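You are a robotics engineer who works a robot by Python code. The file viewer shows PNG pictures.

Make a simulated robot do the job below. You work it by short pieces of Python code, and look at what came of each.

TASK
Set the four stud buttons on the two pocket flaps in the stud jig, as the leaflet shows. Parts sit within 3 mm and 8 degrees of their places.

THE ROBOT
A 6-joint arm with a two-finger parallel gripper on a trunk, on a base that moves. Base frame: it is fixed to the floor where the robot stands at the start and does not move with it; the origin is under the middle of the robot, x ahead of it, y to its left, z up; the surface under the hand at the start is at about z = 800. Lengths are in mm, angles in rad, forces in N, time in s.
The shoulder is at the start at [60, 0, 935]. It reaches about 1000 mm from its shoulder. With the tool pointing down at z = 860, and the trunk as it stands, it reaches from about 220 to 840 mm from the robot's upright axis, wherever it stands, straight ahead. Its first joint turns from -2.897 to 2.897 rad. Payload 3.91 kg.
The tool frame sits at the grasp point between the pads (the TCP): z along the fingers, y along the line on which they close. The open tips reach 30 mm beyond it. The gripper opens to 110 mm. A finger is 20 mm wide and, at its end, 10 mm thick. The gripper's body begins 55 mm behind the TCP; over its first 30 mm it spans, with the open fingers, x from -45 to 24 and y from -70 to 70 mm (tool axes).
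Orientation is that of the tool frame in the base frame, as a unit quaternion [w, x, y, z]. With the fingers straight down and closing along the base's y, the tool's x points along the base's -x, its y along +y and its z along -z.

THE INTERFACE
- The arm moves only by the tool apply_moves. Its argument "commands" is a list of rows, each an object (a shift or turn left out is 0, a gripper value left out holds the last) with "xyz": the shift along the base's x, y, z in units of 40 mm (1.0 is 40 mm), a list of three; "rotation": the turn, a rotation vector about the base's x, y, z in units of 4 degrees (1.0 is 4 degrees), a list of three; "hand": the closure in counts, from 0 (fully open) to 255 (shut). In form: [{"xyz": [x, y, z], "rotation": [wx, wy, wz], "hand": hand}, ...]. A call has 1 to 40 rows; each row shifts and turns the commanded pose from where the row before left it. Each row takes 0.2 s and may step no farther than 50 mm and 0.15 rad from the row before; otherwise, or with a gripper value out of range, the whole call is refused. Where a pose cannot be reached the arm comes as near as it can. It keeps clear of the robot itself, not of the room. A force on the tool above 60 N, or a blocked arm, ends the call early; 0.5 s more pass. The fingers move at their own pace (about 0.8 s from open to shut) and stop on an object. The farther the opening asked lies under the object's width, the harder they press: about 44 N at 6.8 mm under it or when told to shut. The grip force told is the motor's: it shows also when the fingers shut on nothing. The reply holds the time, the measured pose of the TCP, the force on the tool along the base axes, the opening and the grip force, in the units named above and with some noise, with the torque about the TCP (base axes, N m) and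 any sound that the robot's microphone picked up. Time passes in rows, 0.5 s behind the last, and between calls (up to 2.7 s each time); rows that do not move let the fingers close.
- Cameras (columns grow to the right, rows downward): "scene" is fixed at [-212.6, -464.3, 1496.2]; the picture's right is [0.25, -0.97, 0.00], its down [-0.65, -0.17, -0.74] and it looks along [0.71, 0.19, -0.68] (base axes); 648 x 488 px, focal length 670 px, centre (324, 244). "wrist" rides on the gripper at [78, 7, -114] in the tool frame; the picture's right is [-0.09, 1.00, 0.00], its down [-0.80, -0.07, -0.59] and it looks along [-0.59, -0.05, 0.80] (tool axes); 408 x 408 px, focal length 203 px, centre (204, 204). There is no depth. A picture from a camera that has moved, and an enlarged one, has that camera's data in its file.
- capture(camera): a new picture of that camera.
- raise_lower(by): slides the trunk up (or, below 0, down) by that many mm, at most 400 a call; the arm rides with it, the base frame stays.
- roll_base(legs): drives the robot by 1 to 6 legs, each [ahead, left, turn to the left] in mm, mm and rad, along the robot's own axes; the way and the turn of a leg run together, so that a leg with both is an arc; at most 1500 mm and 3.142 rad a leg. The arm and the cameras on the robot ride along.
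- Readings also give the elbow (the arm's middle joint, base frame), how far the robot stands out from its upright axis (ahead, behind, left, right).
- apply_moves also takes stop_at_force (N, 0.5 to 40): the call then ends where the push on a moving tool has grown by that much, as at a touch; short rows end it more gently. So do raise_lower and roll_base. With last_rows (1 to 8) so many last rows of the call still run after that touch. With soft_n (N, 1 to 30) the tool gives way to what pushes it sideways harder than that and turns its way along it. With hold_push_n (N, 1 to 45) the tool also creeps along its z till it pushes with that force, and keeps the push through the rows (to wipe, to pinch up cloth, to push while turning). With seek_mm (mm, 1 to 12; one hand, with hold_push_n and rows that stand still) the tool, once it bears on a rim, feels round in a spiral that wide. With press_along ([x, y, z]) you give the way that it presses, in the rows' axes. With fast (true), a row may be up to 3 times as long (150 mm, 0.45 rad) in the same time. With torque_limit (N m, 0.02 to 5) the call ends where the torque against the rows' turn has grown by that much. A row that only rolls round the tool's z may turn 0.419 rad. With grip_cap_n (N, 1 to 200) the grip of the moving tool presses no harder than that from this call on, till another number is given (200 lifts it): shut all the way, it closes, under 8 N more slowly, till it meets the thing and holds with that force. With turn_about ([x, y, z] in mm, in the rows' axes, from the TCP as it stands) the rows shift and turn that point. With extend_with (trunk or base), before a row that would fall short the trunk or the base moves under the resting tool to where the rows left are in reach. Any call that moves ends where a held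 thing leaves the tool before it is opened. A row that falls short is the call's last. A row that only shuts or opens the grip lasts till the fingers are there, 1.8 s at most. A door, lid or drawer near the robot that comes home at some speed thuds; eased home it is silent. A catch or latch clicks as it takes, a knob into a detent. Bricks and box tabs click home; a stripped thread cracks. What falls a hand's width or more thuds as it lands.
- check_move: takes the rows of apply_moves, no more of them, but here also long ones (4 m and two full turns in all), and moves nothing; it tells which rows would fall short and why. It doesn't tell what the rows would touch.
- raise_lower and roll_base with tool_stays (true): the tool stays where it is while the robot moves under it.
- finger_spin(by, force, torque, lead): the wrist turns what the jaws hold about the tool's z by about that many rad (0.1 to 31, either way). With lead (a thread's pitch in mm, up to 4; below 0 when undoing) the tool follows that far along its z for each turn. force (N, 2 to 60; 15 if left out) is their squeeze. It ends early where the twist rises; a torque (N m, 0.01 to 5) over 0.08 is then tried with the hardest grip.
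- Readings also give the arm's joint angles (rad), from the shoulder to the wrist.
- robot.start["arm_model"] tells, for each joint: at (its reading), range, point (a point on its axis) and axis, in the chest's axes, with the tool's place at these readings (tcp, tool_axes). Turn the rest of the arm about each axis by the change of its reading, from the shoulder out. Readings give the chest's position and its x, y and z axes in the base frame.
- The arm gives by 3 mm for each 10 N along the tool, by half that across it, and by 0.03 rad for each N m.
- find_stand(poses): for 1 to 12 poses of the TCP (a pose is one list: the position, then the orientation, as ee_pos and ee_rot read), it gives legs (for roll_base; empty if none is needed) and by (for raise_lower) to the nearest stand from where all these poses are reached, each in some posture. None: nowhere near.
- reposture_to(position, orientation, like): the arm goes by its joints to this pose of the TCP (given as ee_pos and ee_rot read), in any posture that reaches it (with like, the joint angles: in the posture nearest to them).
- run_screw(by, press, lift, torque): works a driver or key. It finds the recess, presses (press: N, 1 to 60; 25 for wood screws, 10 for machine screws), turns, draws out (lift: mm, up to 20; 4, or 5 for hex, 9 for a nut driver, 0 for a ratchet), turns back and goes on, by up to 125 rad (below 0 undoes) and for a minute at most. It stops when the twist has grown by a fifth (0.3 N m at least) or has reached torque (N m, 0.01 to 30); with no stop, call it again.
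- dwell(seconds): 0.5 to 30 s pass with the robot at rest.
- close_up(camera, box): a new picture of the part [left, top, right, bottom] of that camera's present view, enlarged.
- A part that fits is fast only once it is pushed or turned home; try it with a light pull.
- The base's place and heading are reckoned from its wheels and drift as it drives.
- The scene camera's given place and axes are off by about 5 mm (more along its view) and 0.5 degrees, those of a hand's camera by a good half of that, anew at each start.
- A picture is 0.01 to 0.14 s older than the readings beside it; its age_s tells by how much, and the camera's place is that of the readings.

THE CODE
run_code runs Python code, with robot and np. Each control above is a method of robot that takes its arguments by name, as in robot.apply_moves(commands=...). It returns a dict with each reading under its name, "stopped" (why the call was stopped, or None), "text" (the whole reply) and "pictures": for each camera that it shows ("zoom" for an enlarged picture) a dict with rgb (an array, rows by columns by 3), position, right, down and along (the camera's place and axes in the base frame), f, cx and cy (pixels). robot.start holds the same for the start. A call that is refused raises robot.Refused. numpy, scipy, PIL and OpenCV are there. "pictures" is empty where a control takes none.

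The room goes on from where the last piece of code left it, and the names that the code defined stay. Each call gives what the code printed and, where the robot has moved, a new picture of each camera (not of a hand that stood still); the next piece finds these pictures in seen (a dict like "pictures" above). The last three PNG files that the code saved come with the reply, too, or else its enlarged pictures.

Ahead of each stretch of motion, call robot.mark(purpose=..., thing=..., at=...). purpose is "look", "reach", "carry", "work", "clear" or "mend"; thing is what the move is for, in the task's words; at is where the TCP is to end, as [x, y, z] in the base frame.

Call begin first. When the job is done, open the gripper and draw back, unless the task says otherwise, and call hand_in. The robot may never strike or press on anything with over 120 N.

Request:
begin()

```text
The code runs in /workdir/runs/start0.
t: 0.0
ee_pos: [295.8, -325.5, 1105.5]
ee_rot: [0.0, 0.0, 1.0, 0.0]
wrist_force: [0.4, -0.9, 0.2]
moment: [-0.03, 0.02, 0.01]
opening: 110.1
grasp_force: 0.1
joint angles: [0.78, 0.197, 0.0, 1.388, 0.0, 1.557, -0.78]
elbow: [86.9, -24.3, 1368.3]
trunk travel left (down, up): [-350.0, 190.0]
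robot x, y, heading: [-0.3, 0.1, 0.002]
stands out: [388.0, 280.0, 280.0, 395.0]
chest position: [-0.3, -1.1, 935.4]
chest axes: [[1.0, 0.0, -0.0001], [0.0, 1.0, 0.0008], [0.0001, -0.0008, 1.0]]
at 0 s; pictures: scene, wrist
```

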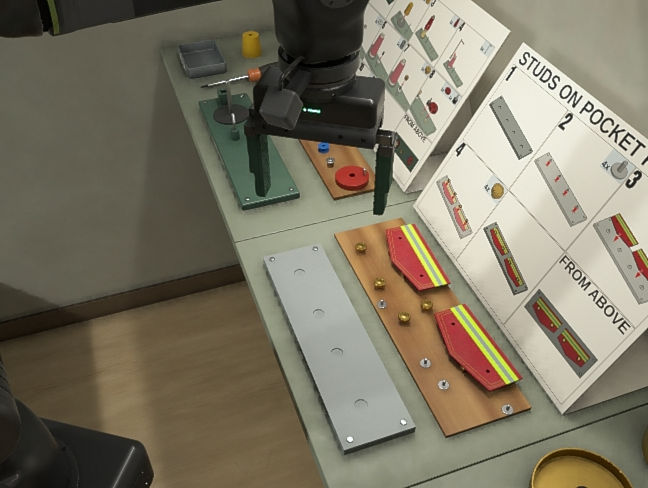

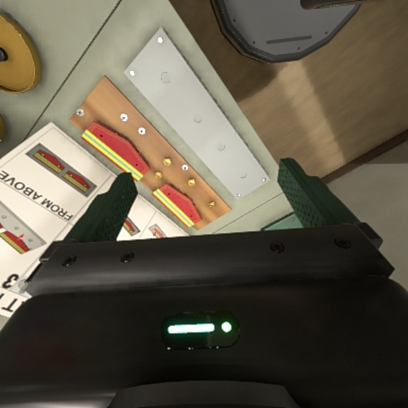

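```python
print(robot.start.keys())
print(robot.start['arm_model'])
for k,v in robot.start['pictures'].items():
    print(k,{a:b for a,b in v.items() if a!='rgb'})
r=robot.close_up(camera='scene',box=[410,40,648,260])
r=robot.close_up(camera='scene',box=[440,200,648,420])
r=robot.close_up(camera='scene',box=[330,210,540,440])
```

```text
dict_keys(['stopped', 'text', 't', 'ee_pos', 'ee_rot', 'wrist_force', 'moment', 'opening', 'grasp_force', 'joint angles', 'elbow', 'trunk travel left (down, up)', 'robot x, y, heading', 'stands out', 'chest position', 'chest axes', 'pictures', 'arm_model'])
{'at': [0.78016, 0.19792, 0.0, 1.38684, -0.00017, 1.55683, -0.78016], 'range': [[-2.86234, 2.86234], [-1.46608, 2.05949], [0.0, 0.0], [0.03491, 2.6529], [-2.86234, 2.86234], [-2.00713, 2.00713], [-3.00197, 3.00197]], 'point': [[59.9, 0.6, -179.9], [59.9, 0.7, 0.1], [77.9, -17.0, 126.6], [85.0, -23.9, 431.6], [166.4, -104.5, 380.1], [294.6, -322.9, 376.8], [294.6, -323.0, 306.8]], 'axis': [[0.0001, -0.0008, -1.0], [0.7034, 0.7108, -0.0005], [0.0, 0.0, 0.0], [0.7034, 0.7108, -0.0005], [0.7107, -0.7033, -0.0133], [0.7034, 0.7108, -0.0005], [0.0001, -0.0009, -1.0]], 'slides': [False, False, False, False, False, False, False], 'tcp': [294.7, -323.1, 171.8], 'tool_axes': [[-1.0, 0.0001, -0.0001], [0.0001, 1.0, -0.0009], [0.0001, -0.0009, -1.0]]}
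scene {'position': array([-212.6, -464.3, 1496.2]), 'right': array([ 0.2537, -0.9673,  0.    ]), 'down': array([-0.6544, -0.1716, -0.7364]), 'along': array([ 0.7123,  0.1868, -0.6765]), 'f': 670.4, 'cx': 324.0, 'cy': 244.0, 'age_s': 0.11}
wrist {'position': array([ 217.4, -317.2, 1221.2]), 'right': array([ 8.840e-02,  9.961e-01, -6.000e-04]), 'down': array([ 0.8007, -0.0706,  0.5949]), 'along': array([ 0.5925, -0.0531, -0.8037]), 'f': 203.0, 'cx': 204.0, 'cy': 204.0, 'age_s': 0.114}
at 0 s; pictures: 002_zoom.png, 003_zoom.png, 004_zoom.png
```

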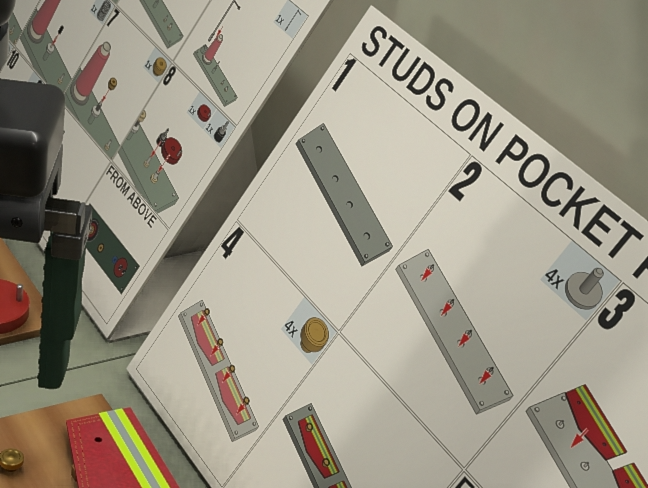

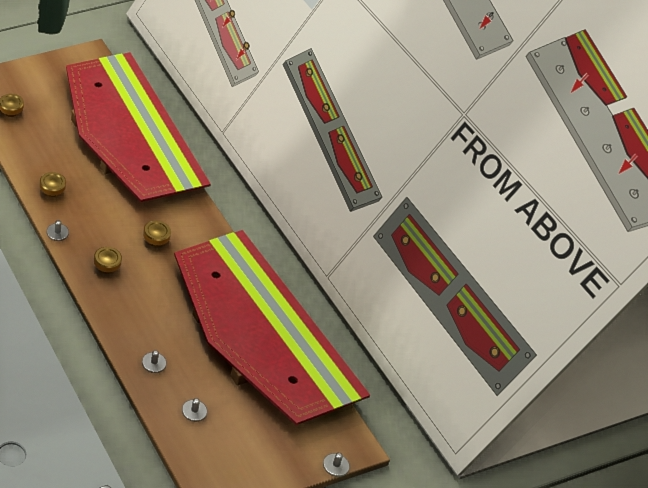

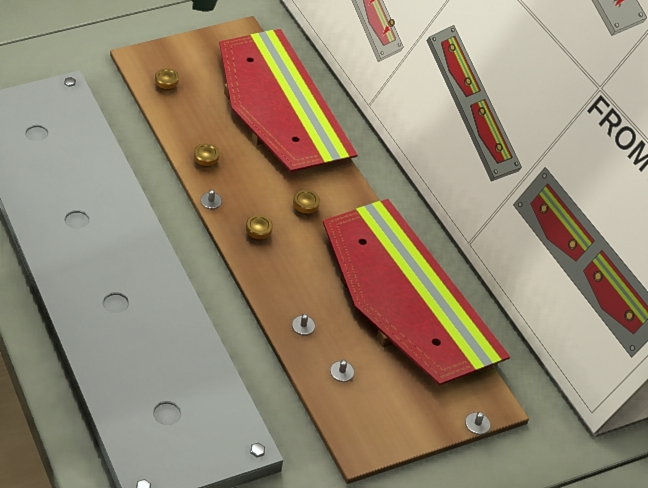

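```python
r=robot.close_up(camera='scene',box=[530,140,648,240])
r=robot.close_up(camera='scene',box=[430,165,538,300])
r=robot.close_up(camera='scene',box=[540,200,648,320])
```

```text
at 0 s; pictures: 005_zoom.png, 006_zoom.png, 007_zoom.png
```

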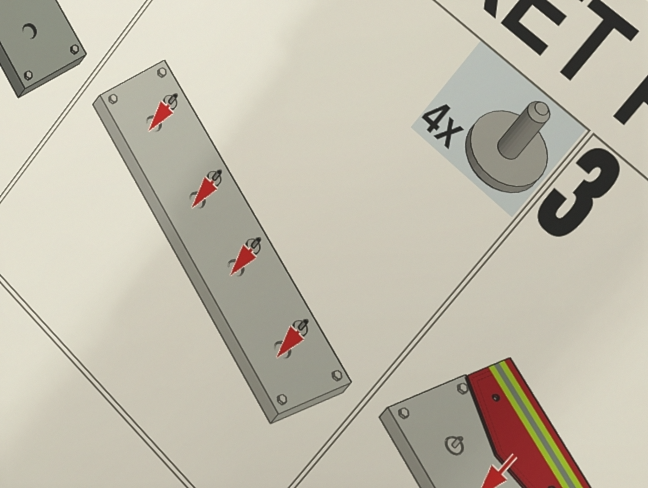

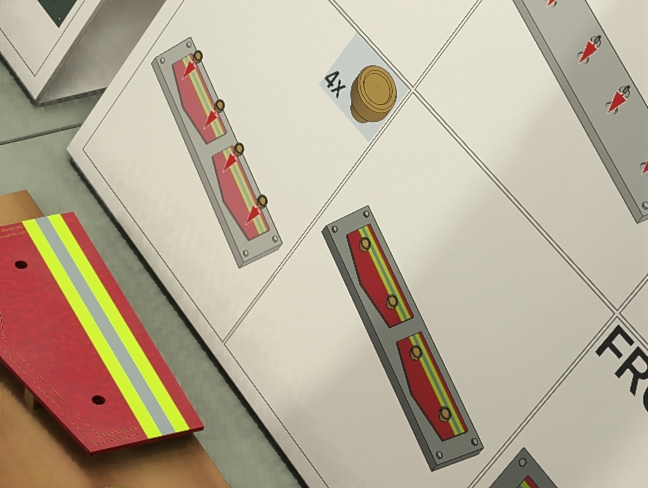

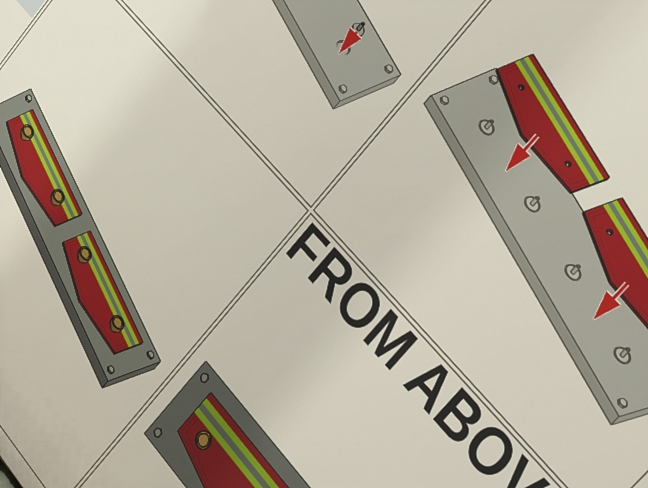

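```python
r=robot.close_up(camera='scene',box=[510,275,618,385])
r=robot.close_up(camera='scene',box=[345,225,453,335])
r=robot.close_up(camera='scene',box=[410,305,530,425])
```

```text
at 0 s; pictures: 008_zoom.png, 009_zoom.png, 010_zoom.png
```

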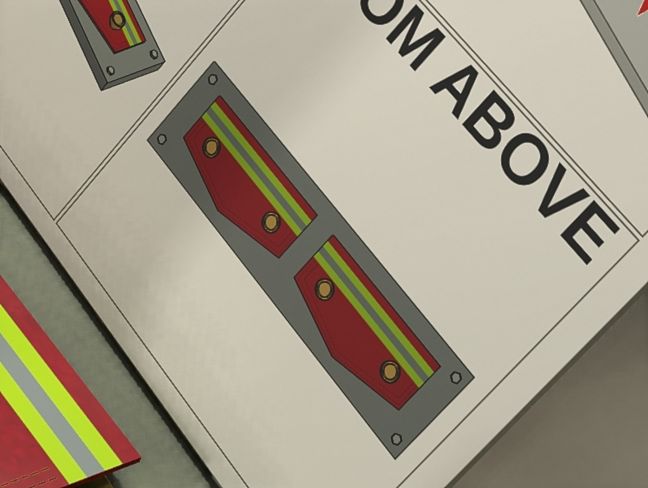

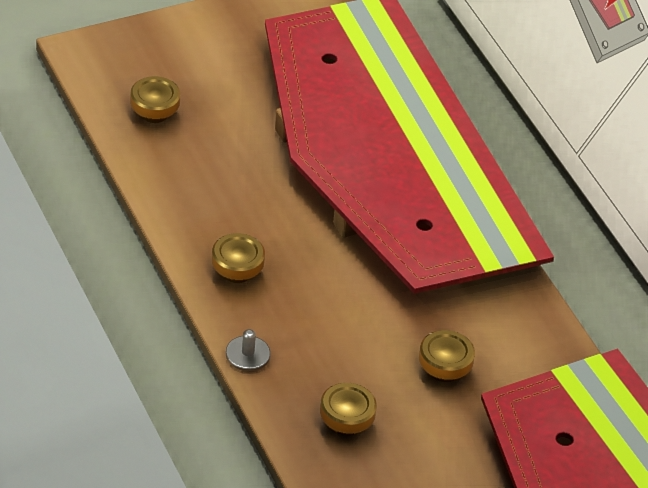

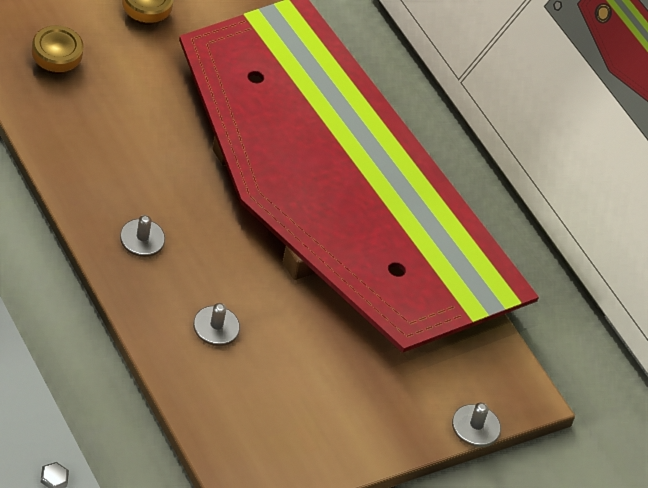

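```python
r=robot.close_up(camera='wrist',box=[60,20,280,240])
r=robot.close_up(camera='wrist',box=[0,120,130,300])
r=robot.close_up(camera='wrist',box=[130,130,230,230])
```

```text
at 0 s; pictures: 011_zoom.png, 012_zoom.png, 013_zoom.png
```

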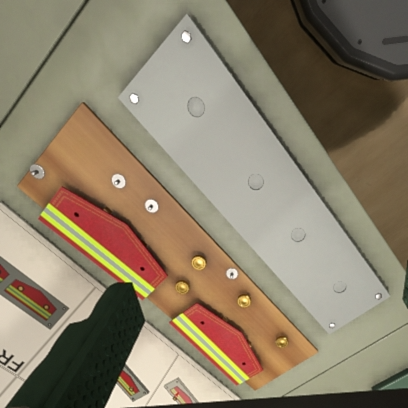

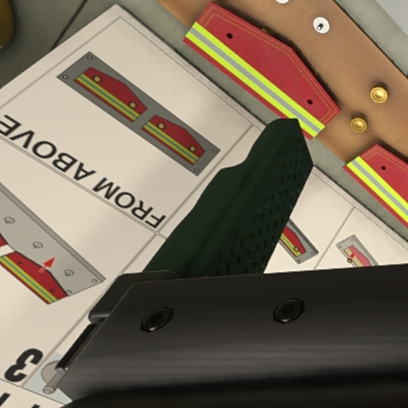

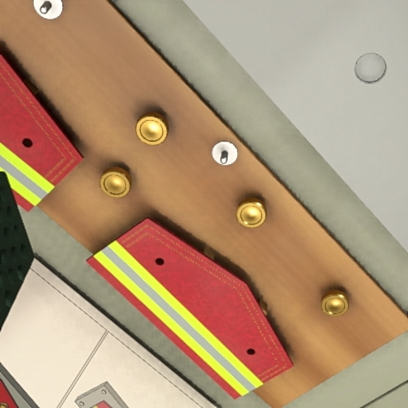

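```python
import cv2, pickle
from PIL import Image
def ray(p,u,v):
    d=np.array(p['along'])+np.array(p['right'])*(u-p['cx'])/p['f']+np.array(p['down'])*(v-p['cy'])/p['f']
    return np.array(p['position'],float), d/np.linalg.norm(d)
def onz(p,u,v,z):
    o,d=ray(p,u,v); return o+d*(z-o[2])/d[2]
def proj(p,X):
    d=np.array(X,float)-p['position']
    return np.array([p['cx']+p['f']*(d@p['right'])/(d@p['along']),p['cy']+p['f']*(d@p['down'])/(d@p['along'])])
def tri(obs):
    A=np.zeros((3,3));b=np.zeros(3)
    R=[ray(*o) for o in obs]
    for o,d in R:
        M=np.eye(3)-np.outer(d,d);A+=M;b+=M@o
    X=np.linalg.solve(A,b)
    return X,[round(float(np.linalg.norm(np.cross(X-o,d))),2) for o,d in R]
def zoom(cam,box):
    return robot.close_up(camera=cam,box=[float(b) for b in box])['pictures']['zoom']
S0=robot.start['pictures']['scene'];W0=robot.start['pictures']['wrist']
zs={}
zs['j1']=zoom('scene',[255,240,363,321])
zs['j2']=zoom('scene',[290,300,398,381])
zs['j3']=zoom('scene',[320,378,428,459])
for k,v in zs.items(): print(k,{a:b for a,b in v.items() if a!='rgb'},v['rgb'].shape)
```

```text
j1 {'position': array([-212.6, -464.3, 1496.2]), 'right': array([ 0.2537, -0.9673,  0.    ]), 'down': array([-0.6544, -0.1716, -0.7364]), 'along': array([ 0.7123,  0.1868, -0.6765]), 'f': 4022.3, 'cx': 414.0, 'cy': 25.0, 'age_s': 0.11} (488, 648, 3)
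j2 {'position': array([-212.6, -464.3, 1496.2]), 'right': array([ 0.2537, -0.9673,  0.    ]), 'down': array([-0.6544, -0.1716, -0.7364]), 'along': array([ 0.7123,  0.1868, -0.6765]), 'f': 4022.3, 'cx': 204.0, 'cy': -335.0, 'age_s': 0.11} (488, 648, 3)
j3 {'position': array([-212.6, -464.3, 1496.2]), 'right': array([ 0.2537, -0.9673,  0.    ]), 'down': array([-0.6544, -0.1716, -0.7364]), 'along': array([ 0.7123,  0.1868, -0.6765]), 'f': 4022.3, 'cx': 24.0, 'cy': -803.0, 'age_s': 0.11} (488, 648, 3)
at 0 s; pictures: 014_zoom.png, 015_zoom.png, 016_zoom.png
```

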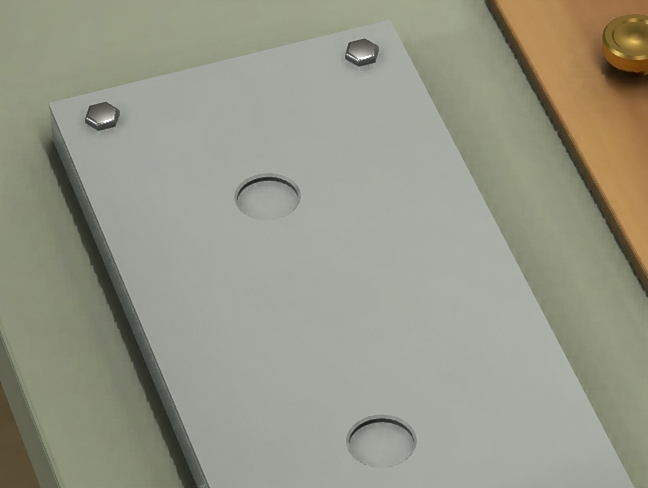

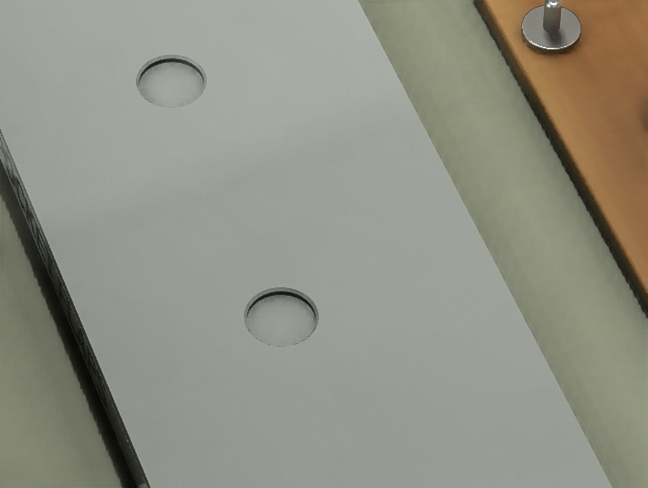

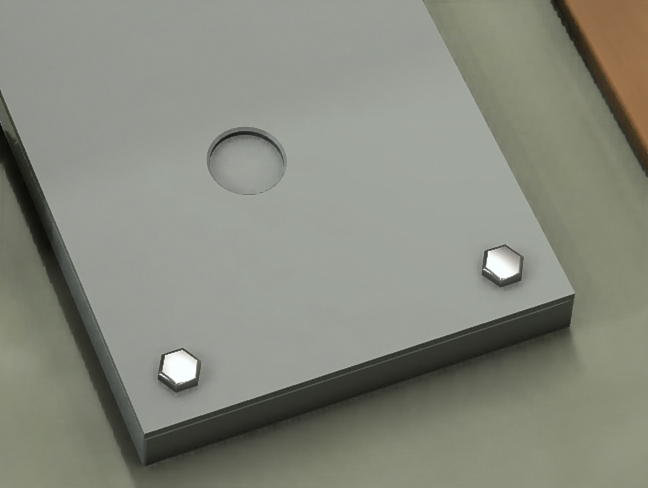

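```python
zw={}
zw['j1']=zoom('wrist',[205,140,273,208])
zw['j2']=zoom('wrist',[175,95,243,163])
zw['j3']=zoom('wrist',[120,25,188,93])
for k,v in zw.items(): print(k,{a:b for a,b in v.items() if a!='rgb'},v['rgb'].shape)
```

```text
j1 {'position': array([ 217.4, -317.2, 1221.2]), 'right': array([ 8.840e-02,  9.961e-01, -6.000e-04]), 'down': array([ 0.8007, -0.0706,  0.5949]), 'along': array([ 0.5925, -0.0531, -0.8037]), 'f': 1218.2, 'cx': -6.0, 'cy': 384.0, 'age_s': 0.114} (408, 408, 3)
j2 {'position': array([ 217.4, -317.2, 1221.2]), 'right': array([ 8.840e-02,  9.961e-01, -6.000e-04]), 'down': array([ 0.8007, -0.0706,  0.5949]), 'along': array([ 0.5925, -0.0531, -0.8037]), 'f': 1218.2, 'cx': 174.0, 'cy': 654.0, 'age_s': 0.114} (408, 408, 3)
j3 {'position': array([ 217.4, -317.2, 1221.2]), 'right': array([ 8.840e-02,  9.961e-01, -6.000e-04]), 'down': array([ 0.8007, -0.0706,  0.5949]), 'along': array([ 0.5925, -0.0531, -0.8037]), 'f': 1218.2, 'cx': 504.0, 'cy': 1074.0, 'age_s': 0.114} (408, 408, 3)
at 0 s; pictures: 017_zoom.png, 018_zoom.png, 019_zoom.png
```

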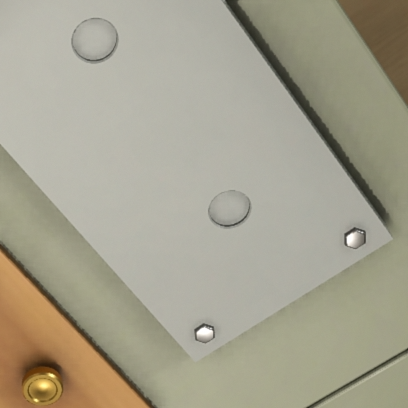

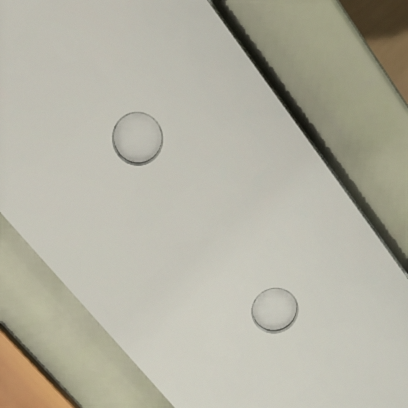

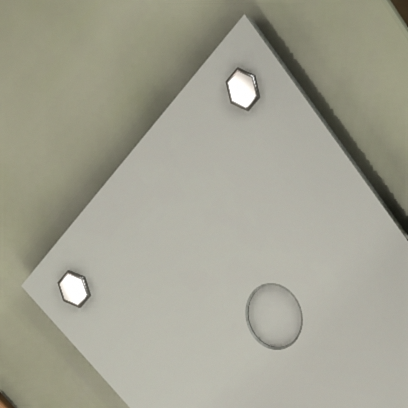

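```python
pairs={
's1':[(zs['j1'],267.5,196.5),(zw['j1'],229.5,208.5)],
's2':[(zs['j1'],381.5,440.5),(zw['j1'],94.5,40.5)],
's2b':[(zs['j2'],171.5,81),(zw['j2'],274.5,310.5)],
's3':[(zs['j2'],281.5,317),(zw['j2'],137.5,138.5)],
's4':[(zs['j3'],246.5,160.5),(zw['j3'],274.5,316.5)],
'cA':[(zs['j1'],49,102),(zw['j1'],393,238)],
'cB':[(zs['j1'],389,21),(zw['j1'],196,361)],
'cC':[(zs['j3'],574,294),(zw['j3'],22,286)],
'cD':[(zs['j3'],145,433),(zw['j3'],245,14)],
}
for k,o in pairs.items():
    X,e=tri(o);print(k,X.round(1),e, onz(*o[0],812).round(1), onz(*o[1],812).round(1))
zs['p1']=zoom('scene',[345,220,453,301])
zs['p2']=zoom('scene',[365,275,473,356])
zs['p3']=zoom('scene',[415,340,523,421])
```

```text
s1 [ 455.5 -248.5  794.5] [3.21, 3.21] [ 440.  -256.8  812. ] [ 444.8 -248.4  812. ]
s2 [ 380.5 -298.4  800.3] [2.61, 2.61] [ 371.7 -303.5  812. ] [ 374.9 -296.6  812. ]
s2b [ 380.6 -298.4  800. ] [2.6, 2.6] [ 371.5 -303.5  812. ] [ 374.9 -296.6  812. ]
s3 [ 317.5 -340.3  804.3] [2.29, 2.29] [ 312.8 -343.6  812. ] [ 314.7 -337.8  812. ]
s4 [ 245.6 -388.2  808.5] [1.96, 1.96] [ 244.3 -390.3  812. ] [ 244.6 -385.8  812. ]
cA [ 471.9 -185.4  797.8] [4.34, 4.34] [ 457.9 -195.5  812. ] [ 463.1 -185.5  812. ]
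cB [ 537.6 -258.3  782.2] [2.48, 2.48] [ 507.7 -268.9  812. ] [ 514.6 -260.3  812. ]
cC [ 231.6 -457.3  809.5] [1.1, 1.1] [ 230.8 -458.3  812. ] [ 231.  -455.5  812. ]
cD [ 180.1 -382.5  811.2] [2.34, 2.34] [ 180.6 -384.7  812. ] [ 179.3 -380.2  812. ]
at 0 s; pictures: 020_zoom.png, 021_zoom.png, 022_zoom.png
```

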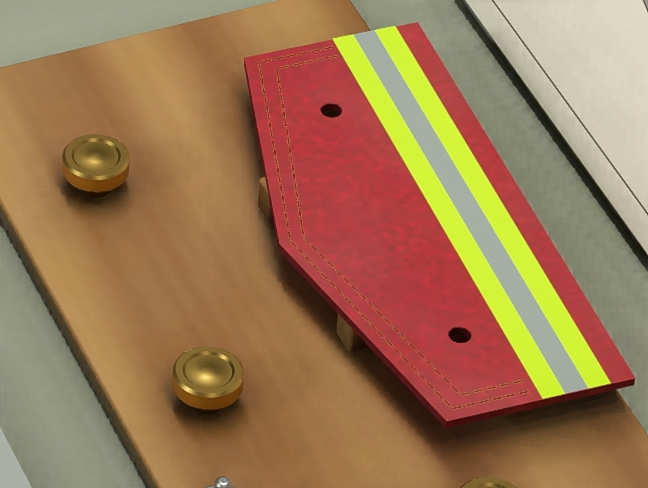

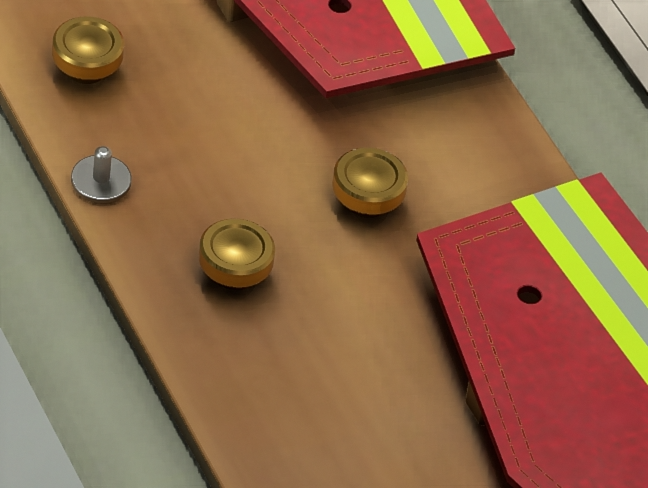

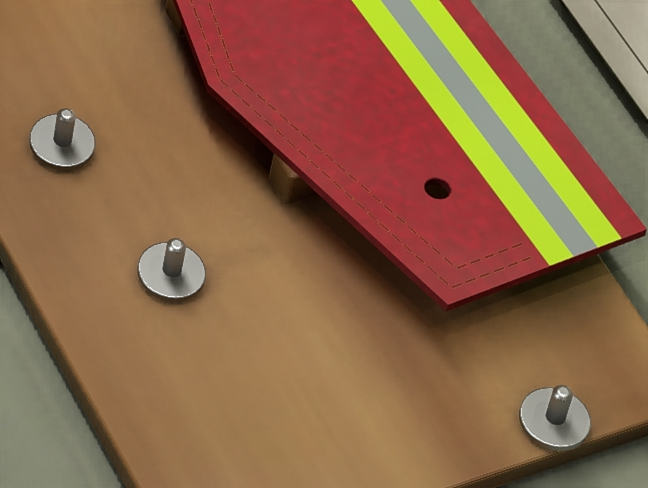

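```python
zw['p1']=zoom('wrist',[150,165,218,233])
zw['p2']=zoom('wrist',[110,125,178,193])
zw['p3']=zoom('wrist',[70,95,138,163])
```

```text
at 0 s; pictures: 023_zoom.png, 024_zoom.png, 025_zoom.png
```

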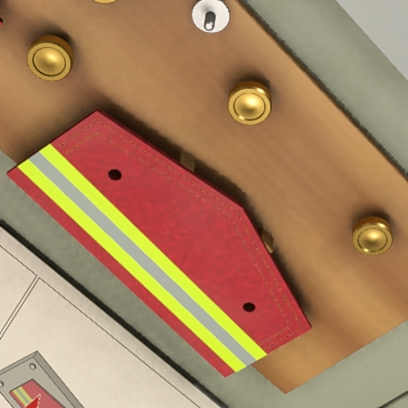

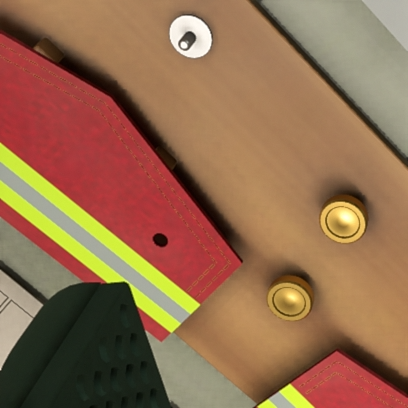

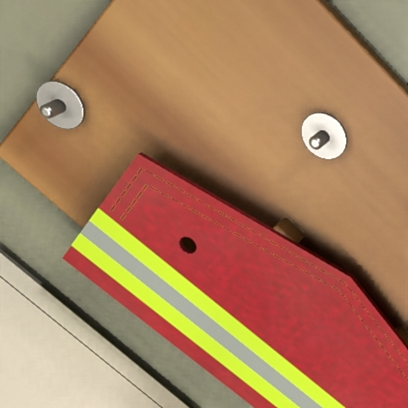

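```python
pairs2={
'capA':[(zs['p1'],96,158),(zw['p1'],372,236)],
'capB':[(zs['p1'],208,373),(zw['p1'],249,104)],
'capC':[(zs['p2'],237,247),(zw['p2'],343,219)],
'capD':[(zs['p2'],371,175),(zw['p2'],290,299)],
'postA':[(zs['p2'],101,177),(zw['p1'],210.5,15)],
'postB':[(zs['p3'],62.5,140),(zw['p2'],191,36.5)],
'postC':[(zs['p3'],171.5,269),(zw['p3'],324.5,136)],
'postD':[(zs['p3'],555,416),(zw['p3'],60,105)],
'F1h1':[(zs['p1'],331,110),(zw['p1'],249,307)],
'F1h2':[(zs['p1'],459.5,335),(zw['p1'],114.5,174.5)],
'F2h1':[(zs['p2'],529,294.5),(zw['p2'],160,240)],
'F2h2':[(zs['p3'],437.5,188),(zw['p3'],187.5,245)],
'F1a':[(zs['p1'],245,57),(zw['p1'],311,327)],
'F1b':[(zs['p1'],417,22),(zw['p1'],228,377)],
'F1c':[(zs['p1'],634,379),(zw['p1'],7,173)],
'F1d':[(zs['p1'],447,421),(zw['p1'],98,111)],
'F1e':[(zs['p1'],280,240),(zw['p1'],245,209)],
'F2a':[(zs['p2'],417,234),(zw['p2'],242,262)],
'F2b':[(zs['p2'],601,173),(zw['p2'],164,341)],
'F2c':[(zs['p3'],646,230),(zw['p3'],63,257)],
'F2d':[(zs['p3'],447,304),(zw['p3'],140,154)],
'F2e':[(zs['p3'],208,81),(zw['p3'],354,276)],
}
for k,o in pairs2.items():
    X,e=tri(o);print(k,X.round(1),e, onz(*o[0],812).round(1), onz(*o[1],812).round(1))
```

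```text
capA [ 538.1 -325.6  791.5] [1.17, 1.17] [ 517.3 -330.4  812. ] [ 521.9 -324.3  812. ]
capB [ 461.9 -369.9  799.7] [0.86, 0.86] [ 450.7 -372.1  812. ] [ 454.1 -367.6  812. ]
capC [ 400.9 -416.   806. ] [0.89, 0.89] [ 396.3 -417.   812. ] [ 397.7 -413.8  812. ]
capD [ 432.  -442.6  804.9] [0.39, 0.39] [ 425.7 -443.   812. ] [ 428.  -440.1  812. ]
postA [ 424.4 -380.5  794.7] [1.05, 1.05] [ 409.4 -383.3  812. ] [ 415.3 -377.1  812. ]
postB [ 332.5 -455.1  801.6] [0.77, 0.77] [ 325.  -455.9  812. ] [ 329.2 -451.1  812. ]
postC [ 303.7 -481.9  803.7] [0.7, 0.7] [ 298.1 -482.2  812. ] [ 301.5 -478.   812. ]
postD [ 286.2 -560.9  806.5] [0.04, 0.04] [ 282.3 -560.2  812. ] [ 285.3 -557.7  812. ]
F1h1 [ 568.8 -382.6  795.6] [0.49, 0.49] [ 549.9 -384.3  812. ] [ 555.8 -380.4  812. ]
F1h2 [ 486.7 -427.6  804.1] [0.33, 0.33] [ 478.4 -427.9  812. ] [ 481.9 -425.8  812. ]
F2h1 [ 400.3 -482.4  810.8] [0.22, 0.22] [ 399.  -482.2  812. ] [ 399.9 -482.1  812. ]
F2h2 [ 330.2 -533.1  815. ] [0.17, 0.17] [ 332.5 -533.3  812. ] [ 331.2 -534.8  812. ]
F1a [ 586.3 -356.3  792.7] [0.07, 0.07] [ 564.5 -359.3  812. ] [ 569.6 -354.5  812. ]
F1b [ 613.8 -398.5  792.1] [0.82, 0.82] [ 589.4 -400.   812. ] [ 596.3 -395.2  812. ]
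F1c [ 480.2 -470.3  806.8] [0.55, 0.55] [ 474.3 -470.   812. ] [ 477.4 -468.8  812. ]
F1d [ 456.6 -428.7  804.5] [0.22, 0.22] [ 449.5 -429.3  812. ] [ 452.1 -426.5  812. ]
F1e [ 514.3 -378.1  797.3] [0.7, 0.7] [ 499.8 -380.4  812. ] [ 503.5 -375.5  812. ]
F2a [ 412.8 -455.5  809.3] [0.23, 0.23] [ 410.5 -455.7  812. ] [ 411.3 -454.4  812. ]
F2b [ 443.7 -494.2  808. ] [0.19, 0.19] [ 439.7 -494.   812. ] [ 441.7 -492.7  812. ]
F2c [ 330.1 -575.4  815.7] [0.4, 0.4] [ 332.6 -575.7  812. ] [ 331.4 -578.2  812. ]
F2d [ 301.  -537.   815.4] [0.12, 0.12] [ 303.7 -537.4  812. ] [ 301.6 -538.7  812. ]
F2e [ 346.7 -482.9  813.1] [0.94, 0.94] [ 348.4 -483.6  812. ] [ 346.4 -482.5  812. ]
at 0 s; pictures: none, as the robot has not moved
```

```python
zw['fL']=zoom('wrist',[80,165,148,233])
zw['fR']=zoom('wrist',[268,148,336,216])
zs['f']=zoom('scene',[235,110,405,238])
for i in range(4):
    r=robot.capture(camera='wrist')
    p=r['pictures']['wrist']
    print(r.keys() if i==0 else '', r.get('ee_pos'), r.get('ee_rot'), p['position'],p['along'],p['right'])
print(r['text'])
```

```text
dict_keys(['stopped', 'text', 'taken', 'pictures']) None None [ 217.4 -317.2 1221.2] [ 0.5925 -0.0531 -0.8037] [ 8.840e-02  9.961e-01 -6.000e-04]
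 None None [ 217.4 -317.2 1221.2] [ 0.5925 -0.0531 -0.8037] [ 8.840e-02  9.961e-01 -6.000e-04]
 None None [ 217.4 -317.2 1221.2] [ 0.5925 -0.0531 -0.8037] [ 8.840e-02  9.961e-01 -6.000e-04]
 None None [ 217.4 -317.2 1221.2] [ 0.5925 -0.0531 -0.8037] [ 8.840e-02  9.961e-01 -6.000e-04]
taken
at 0 s; pictures: 026_zoom.png, 027_zoom.png, 028_zoom.png
```

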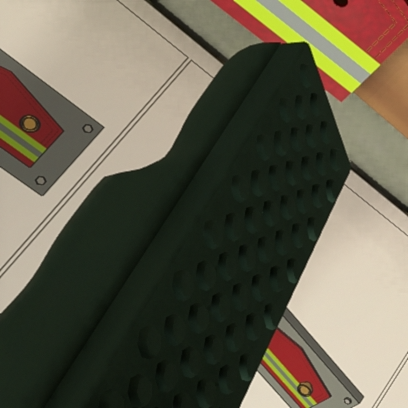

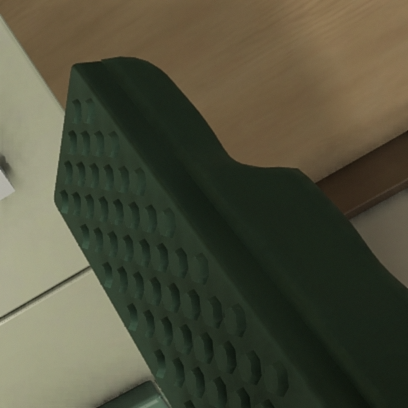

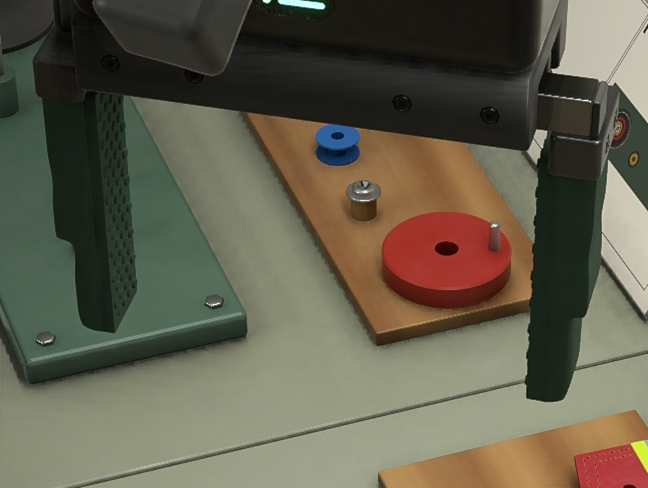

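```python
from scipy.spatial.transform import Rotation as Rot
def Rq(q): return Rot.from_quat([q[1],q[2],q[3],q[0]]).as_matrix()
st=robot.start
R0=Rq(st['ee_rot']);T0=np.array(st['ee_pos'])
print(st['ee_rot'],T0)
print('cam in tool',R0.T@(W0['position']-T0), R0.T@W0['right'],R0.T@W0['down'],R0.T@W0['along'])
for nm,p,uv,y in [('Ln',zw['fL'],(306,42),-55),('Lf',zw['fL'],(350,168),-55),('Rn',zw['fR'],(73,65),55),('Rf',zw['fR'],(54,201),55)]:
    o,d=ray(p,*uv);o=R0.T@(o-T0);d=R0.T@d
    print(nm,(o+d*(y-o[1])/d[1]).round(1),(o+d*(30-o[2])/d[2]).round(1))
for nm,X in [('Ln',(10,-55,30)),('Lf',(-10,-55,30)),('Rn',(10,55,30)),('Rf',(-10,55,30))]:
    print(nm,proj(zs['f'],T0+R0@np.array(X)).round(1), proj(zw['fL'] if nm[0]=='L' else zw['fR'],T0+R0@np.array(X)).round(1))
# leaflet: bottom corners on the table and top-left corner
for uv in [(414,204),(563,414)]:
    print(onz(S0,*uv,800).round(1))
print(tri([(S0,563,414),(W0,52,121)]))
```

```text
[0.0, 0.0, 1.0, 0.0] [ 295.8 -325.5 1105.5]
cam in tool [  78.4    8.3 -115.7] [-8.840e-02  9.961e-01  6.000e-04] [-0.8007 -0.0706 -0.5949] [-0.5925 -0.0531  0.8037]
Ln [  9.7 -55.   26.2] [  7.8 -56.7  30. ]
Lf [-10.3 -55.   26.7] [-12.3 -56.5  30. ]
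Rn [16.3 55.  14.3] [ 8.8 60.6 30. ]
Rf [-1.5 55.  14.1] [-11.3  60.7  30. ]
Ln [516.2 391. ] [313.3  26.4]
Lf [531.8 343.6] [355.3 153.5]
Rn [108.5 323.2] [29.4 59.6]
Rf [132.  278.6] [ 13. 196.]
[ 651.8 -390.4  800. ]
[ 301.  -626.9  800. ]
(array([ 297.35633499, -625.32149319,  803.73104533]), [0.9, 0.9])
at 0 s; pictures: none, as the robot has not moved
```

```python
RD=np.diag([-1.,1,-1])
def Ryaw(deg): return Rot.from_euler('z',deg,degrees=True).as_matrix()@RD
def counts(w): return int(round(255*(1-w/110.)))
class C: pass
cur=C(); cur.p=np.array([295.4,-324.5,1106.8]); cur.R=RD.copy(); cur.h=0
log=[]
def show(r):
    R=Rq(r['ee_rot'])
    yaw=np.degrees(np.arctan2(-R[1,0],-R[0,0]))
    print('t',r['t'],'pos',r['ee_pos'],'cmd',cur.p.round(1),'yaw %.2f'%yaw,'z-axis',R[:,2].round(4),'F',r['wrist_force'],'M',r['moment'],'open',r['opening'],'grip',r['grasp_force'],'stopped',r['stopped'])
    for l in r['text'].split('\n'):
        if not any(l.startswith(k) for k in ['t:','ee_','wrist_force','moment','opening','grasp_force','joint','elbow','trunk','robot x','stands','chest']): print('   >',l)
def path_rows(way,R1=None,h1=None,vmax=40.,n=None,hspan=(0.,1.),ease=True):
    pts=np.vstack([cur.p]+[np.array(w,float) for w in way])
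    if len(pts)>2:   # round the corners (Chaikin)
        for _ in range(4):
            q=[pts[0]]
            for i in range(len(pts)-1):
                a,b=pts[i],pts[i+1]
                if i>0:q.append(.75*a+.25*b)
                if i<len(pts)-2:q.append(.25*a+.75*b)
            q.append(pts[-1]);pts=np.array(q)
    s=np.r_[0,np.cumsum(np.linalg.norm(np.diff(pts,axis=0),axis=1))];L=s[-1]
    rv=np.zeros(3) if R1 is None else Rot.from_matrix(R1@cur.R.T).as_rotvec()
    k=1.57 if ease else 1.
    if n is None: n=int(max(np.ceil(k*L/vmax),np.ceil(k*np.linalg.norm(rv)/0.13),2))
    t=np.linspace(0,1,n+1);e=(1-np.cos(np.pi*t))/2 if ease else t
    P=np.stack([np.interp(e*L,s,pts[:,i]) for i in range(3)],1)
    rows=[]
    for i in range(n):
        row={'xyz':((P[i+1]-P[i])/40).tolist(),'rotation':(rv*(e[i+1]-e[i])/np.radians(4)).tolist()}
        if h1 is not None:
            f=np.clip((t[i+1]-hspan[0])/(hspan[1]-hspan[0]),0,1)
            row['hand']=int(round(cur.h+(h1-cur.h)*f))
        rows.append(row)
    return rows
def run(rows,**kw):
    r=robot.apply_moves(commands=rows,**kw)
    for row in rows:
        cur.p=cur.p+40*np.array(row.get('xyz',[0,0,0]))
        cur.R=Rot.from_rotvec(np.radians(4)*np.array(row.get('rotation',[0,0,0]))).as_matrix()@cur.R
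        cur.h=row.get('hand',cur.h)
    log.append((cur.p.copy(),cur.R.copy(),r))
    show(r)
    return r
def go(way,R1=None,h1=None,vmax=40.,n=None,hspan=(0.,1.),ease=True,**kw):
    return run(path_rows(way,R1,h1,vmax,n,hspan,ease),**kw)
YAW=34.4
rows=path_rows([[385,-364,965]],Ryaw(YAW),counts(60))
print(robot.check_move(commands=rows)['text'])
robot.mark(purpose='reach',thing='first stud post',at=[420,-380,840])
r=run(rows)
print(r['pictures'].keys())
```

```text
every row is in reach
t 2.1 pos [385.2, -362.9, 963.6] cmd [ 385. -364.  965.] yaw 34.19 z-axis [ 0.0013  0.0025 -1.    ] F [0.3, -0.6, -1.2] M [0.02, -0.02, 0.01] open 59.8 grip 0.0 stopped None
dict_keys([])
at 2 s; pictures: scene, wrist
```

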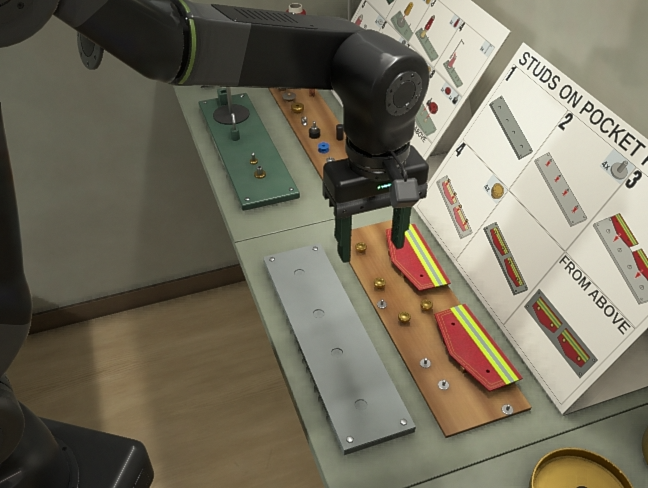

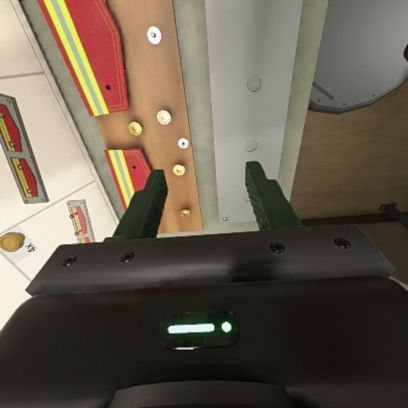

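```python
import time
def mosaic(cam='wrist',x0=0,y0=0,nx=6,ny=4):
    w,h=(68,68) if cam=='wrist' else (108,81)
    H=6*h;Wd=6*w
    img=np.zeros((ny*H,nx*Wd,3),np.uint8);P=None
    for j in range(ny):
        for i in range(nx):
            z=zoom(cam,[x0+i*w,y0+j*h,x0+(i+1)*w,y0+(j+1)*h])
            a=z['rgb']
            if P is None:
                P={k:v for k,v in z.items() if k!='rgb'}
                off=(a.shape[0]-H)//2
                P['cy']-=off
            img[j*H:(j+1)*H,i*Wd:(i+1)*Wd]=a[off:off+H,:Wd]
    P['rgb']=img
    return P
def save(img,name,scale=1):
    if scale!=1: img=cv2.resize(img,None,fx=scale,fy=scale,interpolation=cv2.INTER_CUBIC if scale>1 else cv2.INTER_AREA)
    Image.fromarray(img).save(name)
t0=time.time()
V={}
V['w1']=mosaic()
print(time.time()-t0,{a:b for a,b in V['w1'].items() if a!='rgb'})
V['s1']=mosaic('scene',250,200,3,3)
print({a:b for a,b in V['s1'].items() if a!='rgb'})
save(V['w1']['rgb'][:1400,300:1900],'w1.png',0.8)
print(R0.T@np.zeros(3), Rq(r['ee_rot']).T@(V['w1']['position']-np.array(r['ee_pos'])), r['ee_rot'])
```

```text
12.286422729492188 {'position': array([ 314.5, -401.8, 1077.8]), 'right': array([-0.4877,  0.873 ,  0.0017]), 'down': array([0.7021, 0.3911, 0.595 ]), 'along': array([ 0.5188,  0.2914, -0.8037]), 'f': 1218.2, 'cx': 1224.0, 'cy': 1224.0, 'age_s': 0.114}
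{'position': array([-212.6, -464.3, 1496.2]), 'right': array([ 0.2537, -0.9673,  0.    ]), 'down': array([-0.6544, -0.1716, -0.7364]), 'along': array([ 0.7123,  0.1868, -0.6765]), 'f': 4022.3, 'cx': 444.0, 'cy': 264.0, 'age_s': 0.11}
[0. 0. 0.] [  80.05551064    7.70116157 -114.39032882] [0.001, -0.294, 0.956, 0.001]
at 2 s; pictures: w1.png
```

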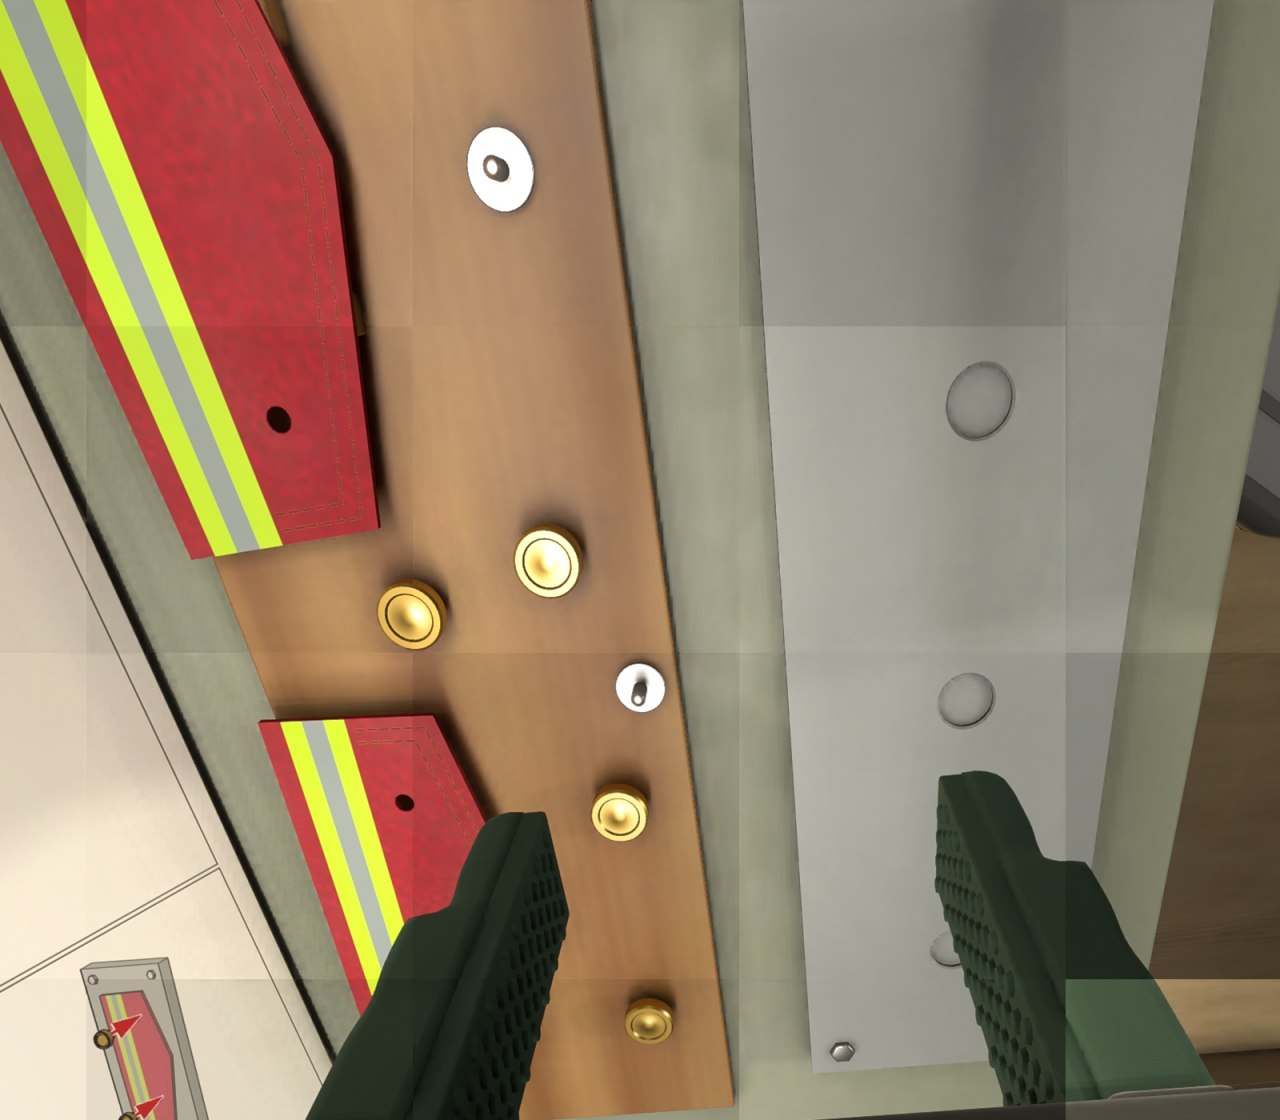

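```python
from scipy.ndimage import map_coordinates, gaussian_filter
from scipy.optimize import least_squares
def projN(p,X):
    d=np.asarray(X,float)-p['position']
    a=d@p['along']
    return np.stack([p['cx']+p['f']*(d@p['right'])/a,p['cy']+p['f']*(d@p['down'])/a],-1)
U=np.array([np.cos(np.radians(YAW)),np.sin(np.radians(YAW)),0]);Vv=np.array([U[1],-U[0],0])
def sample(p,X):
    uv=projN(p,X)-0.5
    sh=uv.shape[:-1]
    return cv2.remap(p['rgb'],uv[...,0].astype(np.float32).reshape(-1,sh[-1]),uv[...,1].astype(np.float32).reshape(-1,sh[-1]),cv2.INTER_CUBIC).reshape(sh+(3,))
def rect(p,c,half=12,res=0.1,halfv=None):
    # picture: right = +v (to leaflet), up = +u
    hv=half if halfv is None else halfv
    a=np.arange(-hv,hv+1e-6,res);b=np.arange(half,-half-1e-6,-res)
    X=np.array(c,float)+a[None,:,None]*Vv+b[:,None,None]*U
    return sample(p,X)
def circfit(p,c,r0,band=1.0,sign=0,ang=None,iters=3,fixr=False,chan=None):
    c=np.array(c,float);r=r0
    th=np.radians(np.arange(0,360,3.) if ang is None else np.array(ang,float))
    D=np.cos(th)[:,None]*U+np.sin(th)[:,None]*Vv
    for it in range(iters):
        rr=np.arange(r-band,r+band,0.02)
        I=sample(p,c+rr[None,:,None]*D[:,None,:]).astype(float)
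        I=gaussian_filter(I,(0.7,3,0))
        g=np.gradient(I,axis=1)
        if chan is None: G=np.linalg.norm(g,axis=2) if sign==0 else sign*g.sum(2)
        else: G=g@np.array(chan,float)
        k=G[:,3:-3].argmax(1)+3
        pts=c+rr[k][:,None]*D
        f=lambda x:np.linalg.norm(pts[:,:2]-x[:2],axis=1)-(r0 if fixr else x[2])
        s=least_squares(f,[c[0],c[1],r],loss='cauchy',f_scale=0.08)
        c[:2]=s.x[:2];r=r0 if fixr else s.x[2];band=max(band*0.6,0.4)
    return c,r,float(np.median(np.abs(s.fun)))
def patch(p,c,r=None,half=11,label=''):
    res=half*2/239
    im=np.ascontiguousarray(rect(p,c,half,res))
    im=cv2.resize(im,(240,240))
    if r is not None:
        for rr in np.atleast_1d(r):
            for t in np.radians(np.arange(0,360,15)):
                cv2.circle(im,(int(round(119.5+rr/res*np.cos(t))),int(round(119.5+rr/res*np.sin(t)))),1,(0,255,255),-1)
    cv2.drawMarker(im,(120,120),(255,0,255),cv2.MARKER_CROSS,8)
    cv2.putText(im,label,(2,14),0,0.5,(0,255,0),1)
    return im
def sheet(ims,name,cols=5):
    ims=list(ims)
    while len(ims)%cols: ims.append(np.zeros_like(ims[0]))
    save(np.vstack([np.hstack(ims[i:i+cols]) for i in range(0,len(ims),cols)]),name)
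def m1(x,y): return (x/0.8+300,y/0.8)
w1px={'s3':m1(980,400),'s2':m1(966,700),'postA':m1(640,687),'postB':m1(500,169),'capA':m1(649,1022),'capB':m1(619,816),'capC':m1(548,563),'capD':m1(411,616),'F1h2':m1(405,802),'F2h1':m1(279,419),
'F2a':m1(380,527),'F2b':m1(191,559),'F2e':m1(333,157),'F1c':m1(259,721),'F1d':m1(434,714),'cB':m1(813,1073)}
allp={**pairs,**pairs2}
for k,uv in w1px.items():
    print(k,'ww',*[np.round(a,1) for a in tri([allp[k][1],(V['w1'],*uv)])],'sw',*[np.round(a,1) for a in tri([allp[k][0],(V['w1'],*uv)])])
ims=[]
for k in ['s3','s2','postA','postB','capA','capB','capC','capD','F1h2','F2h1']:
    ims.append(patch(V['w1'],onz(V['w1'],*w1px[k],810),label=k))
for k in ['s3','s2','postA','postB','capA','capB','capC','capD','F1h2','F2h1']:
    ims.append(patch(V['s1'],onz(*allp[k][0],810),label=k))
sheet(ims,'p.png')
```

```text
s3 ww [ 311.7 -338.8  818.1] [2. 2.] sw [ 310.  -342.1  816.3] [2.3 2.3]
s2 ww [ 371.4 -297.7  815.9] [2.1 2.1] sw [ 368.3 -302.3  817.6] [2.6 2.6]
postA ww [ 413.3 -377.8  812. ] [2. 2.] sw [ 412.8 -380.6  808.3] [2.2 2.2]
postB ww [ 326.1 -449.6  820.7] [1.5 1.5] sw [ 326.2 -454.4  809.6] [1.5 1.5]
capA ww [ 518.7 -324.2  813.5] [1.6 1.6] sw [ 507.5 -330.   823.1] [2.8 2.8]
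capB ww [ 449.2 -367.3  817.3] [1.6 1.6] sw [ 449.1 -369.8  813.9] [2.5 2.5]
capC ww [ 391.9 -412.2  822. ] [1.6 1.6] sw [ 393.  -415.3  815.1] [1.9 1.9]
capD ww [ 421.1 -437.9  822.2] [1.8 1.8] sw [ 423.9 -441.6  813. ] [1.6 1.6]
F1h2 ww [ 475.2 -424.   818.9] [1.9 1.9] sw [ 478.7 -426.4  810.8] [1.6 1.6]
F2h1 ww [ 387.6 -472.9  837.9] [1.4 1.4] sw [ 393.5 -481.3  817.4] [1. 1.]
F2a ww [ 401.  -449.1  831. ] [1.7 1.7] sw [ 405.2 -454.4  816.9] [1.5 1.5]
F2b ww [ 430.7 -486.6  829.4] [2. 2.] sw [ 436.2 -493.4  815.2] [0.5 0.5]
F2e ww [ 339.5 -475.9  832.2] [1.6 1.6] sw [ 340.5 -482.3  820.7] [1.3 1.3]
F1c ww [ 471.8 -467.1  817.4] [1.9 1.9] sw [ 473.2 -469.4  812.4] [0.8 0.8]
F1d ww [ 444.1 -424.5  821.8] [2.2 2.2] sw [ 446.2 -427.7  814.4] [1.9 1.9]
cB ww [ 512.7 -260.3  811.6] [1.8 1.8] sw [ 499.  -269.9  823.4] [2.9 2.9]
at 2 s; pictures: p.png
```

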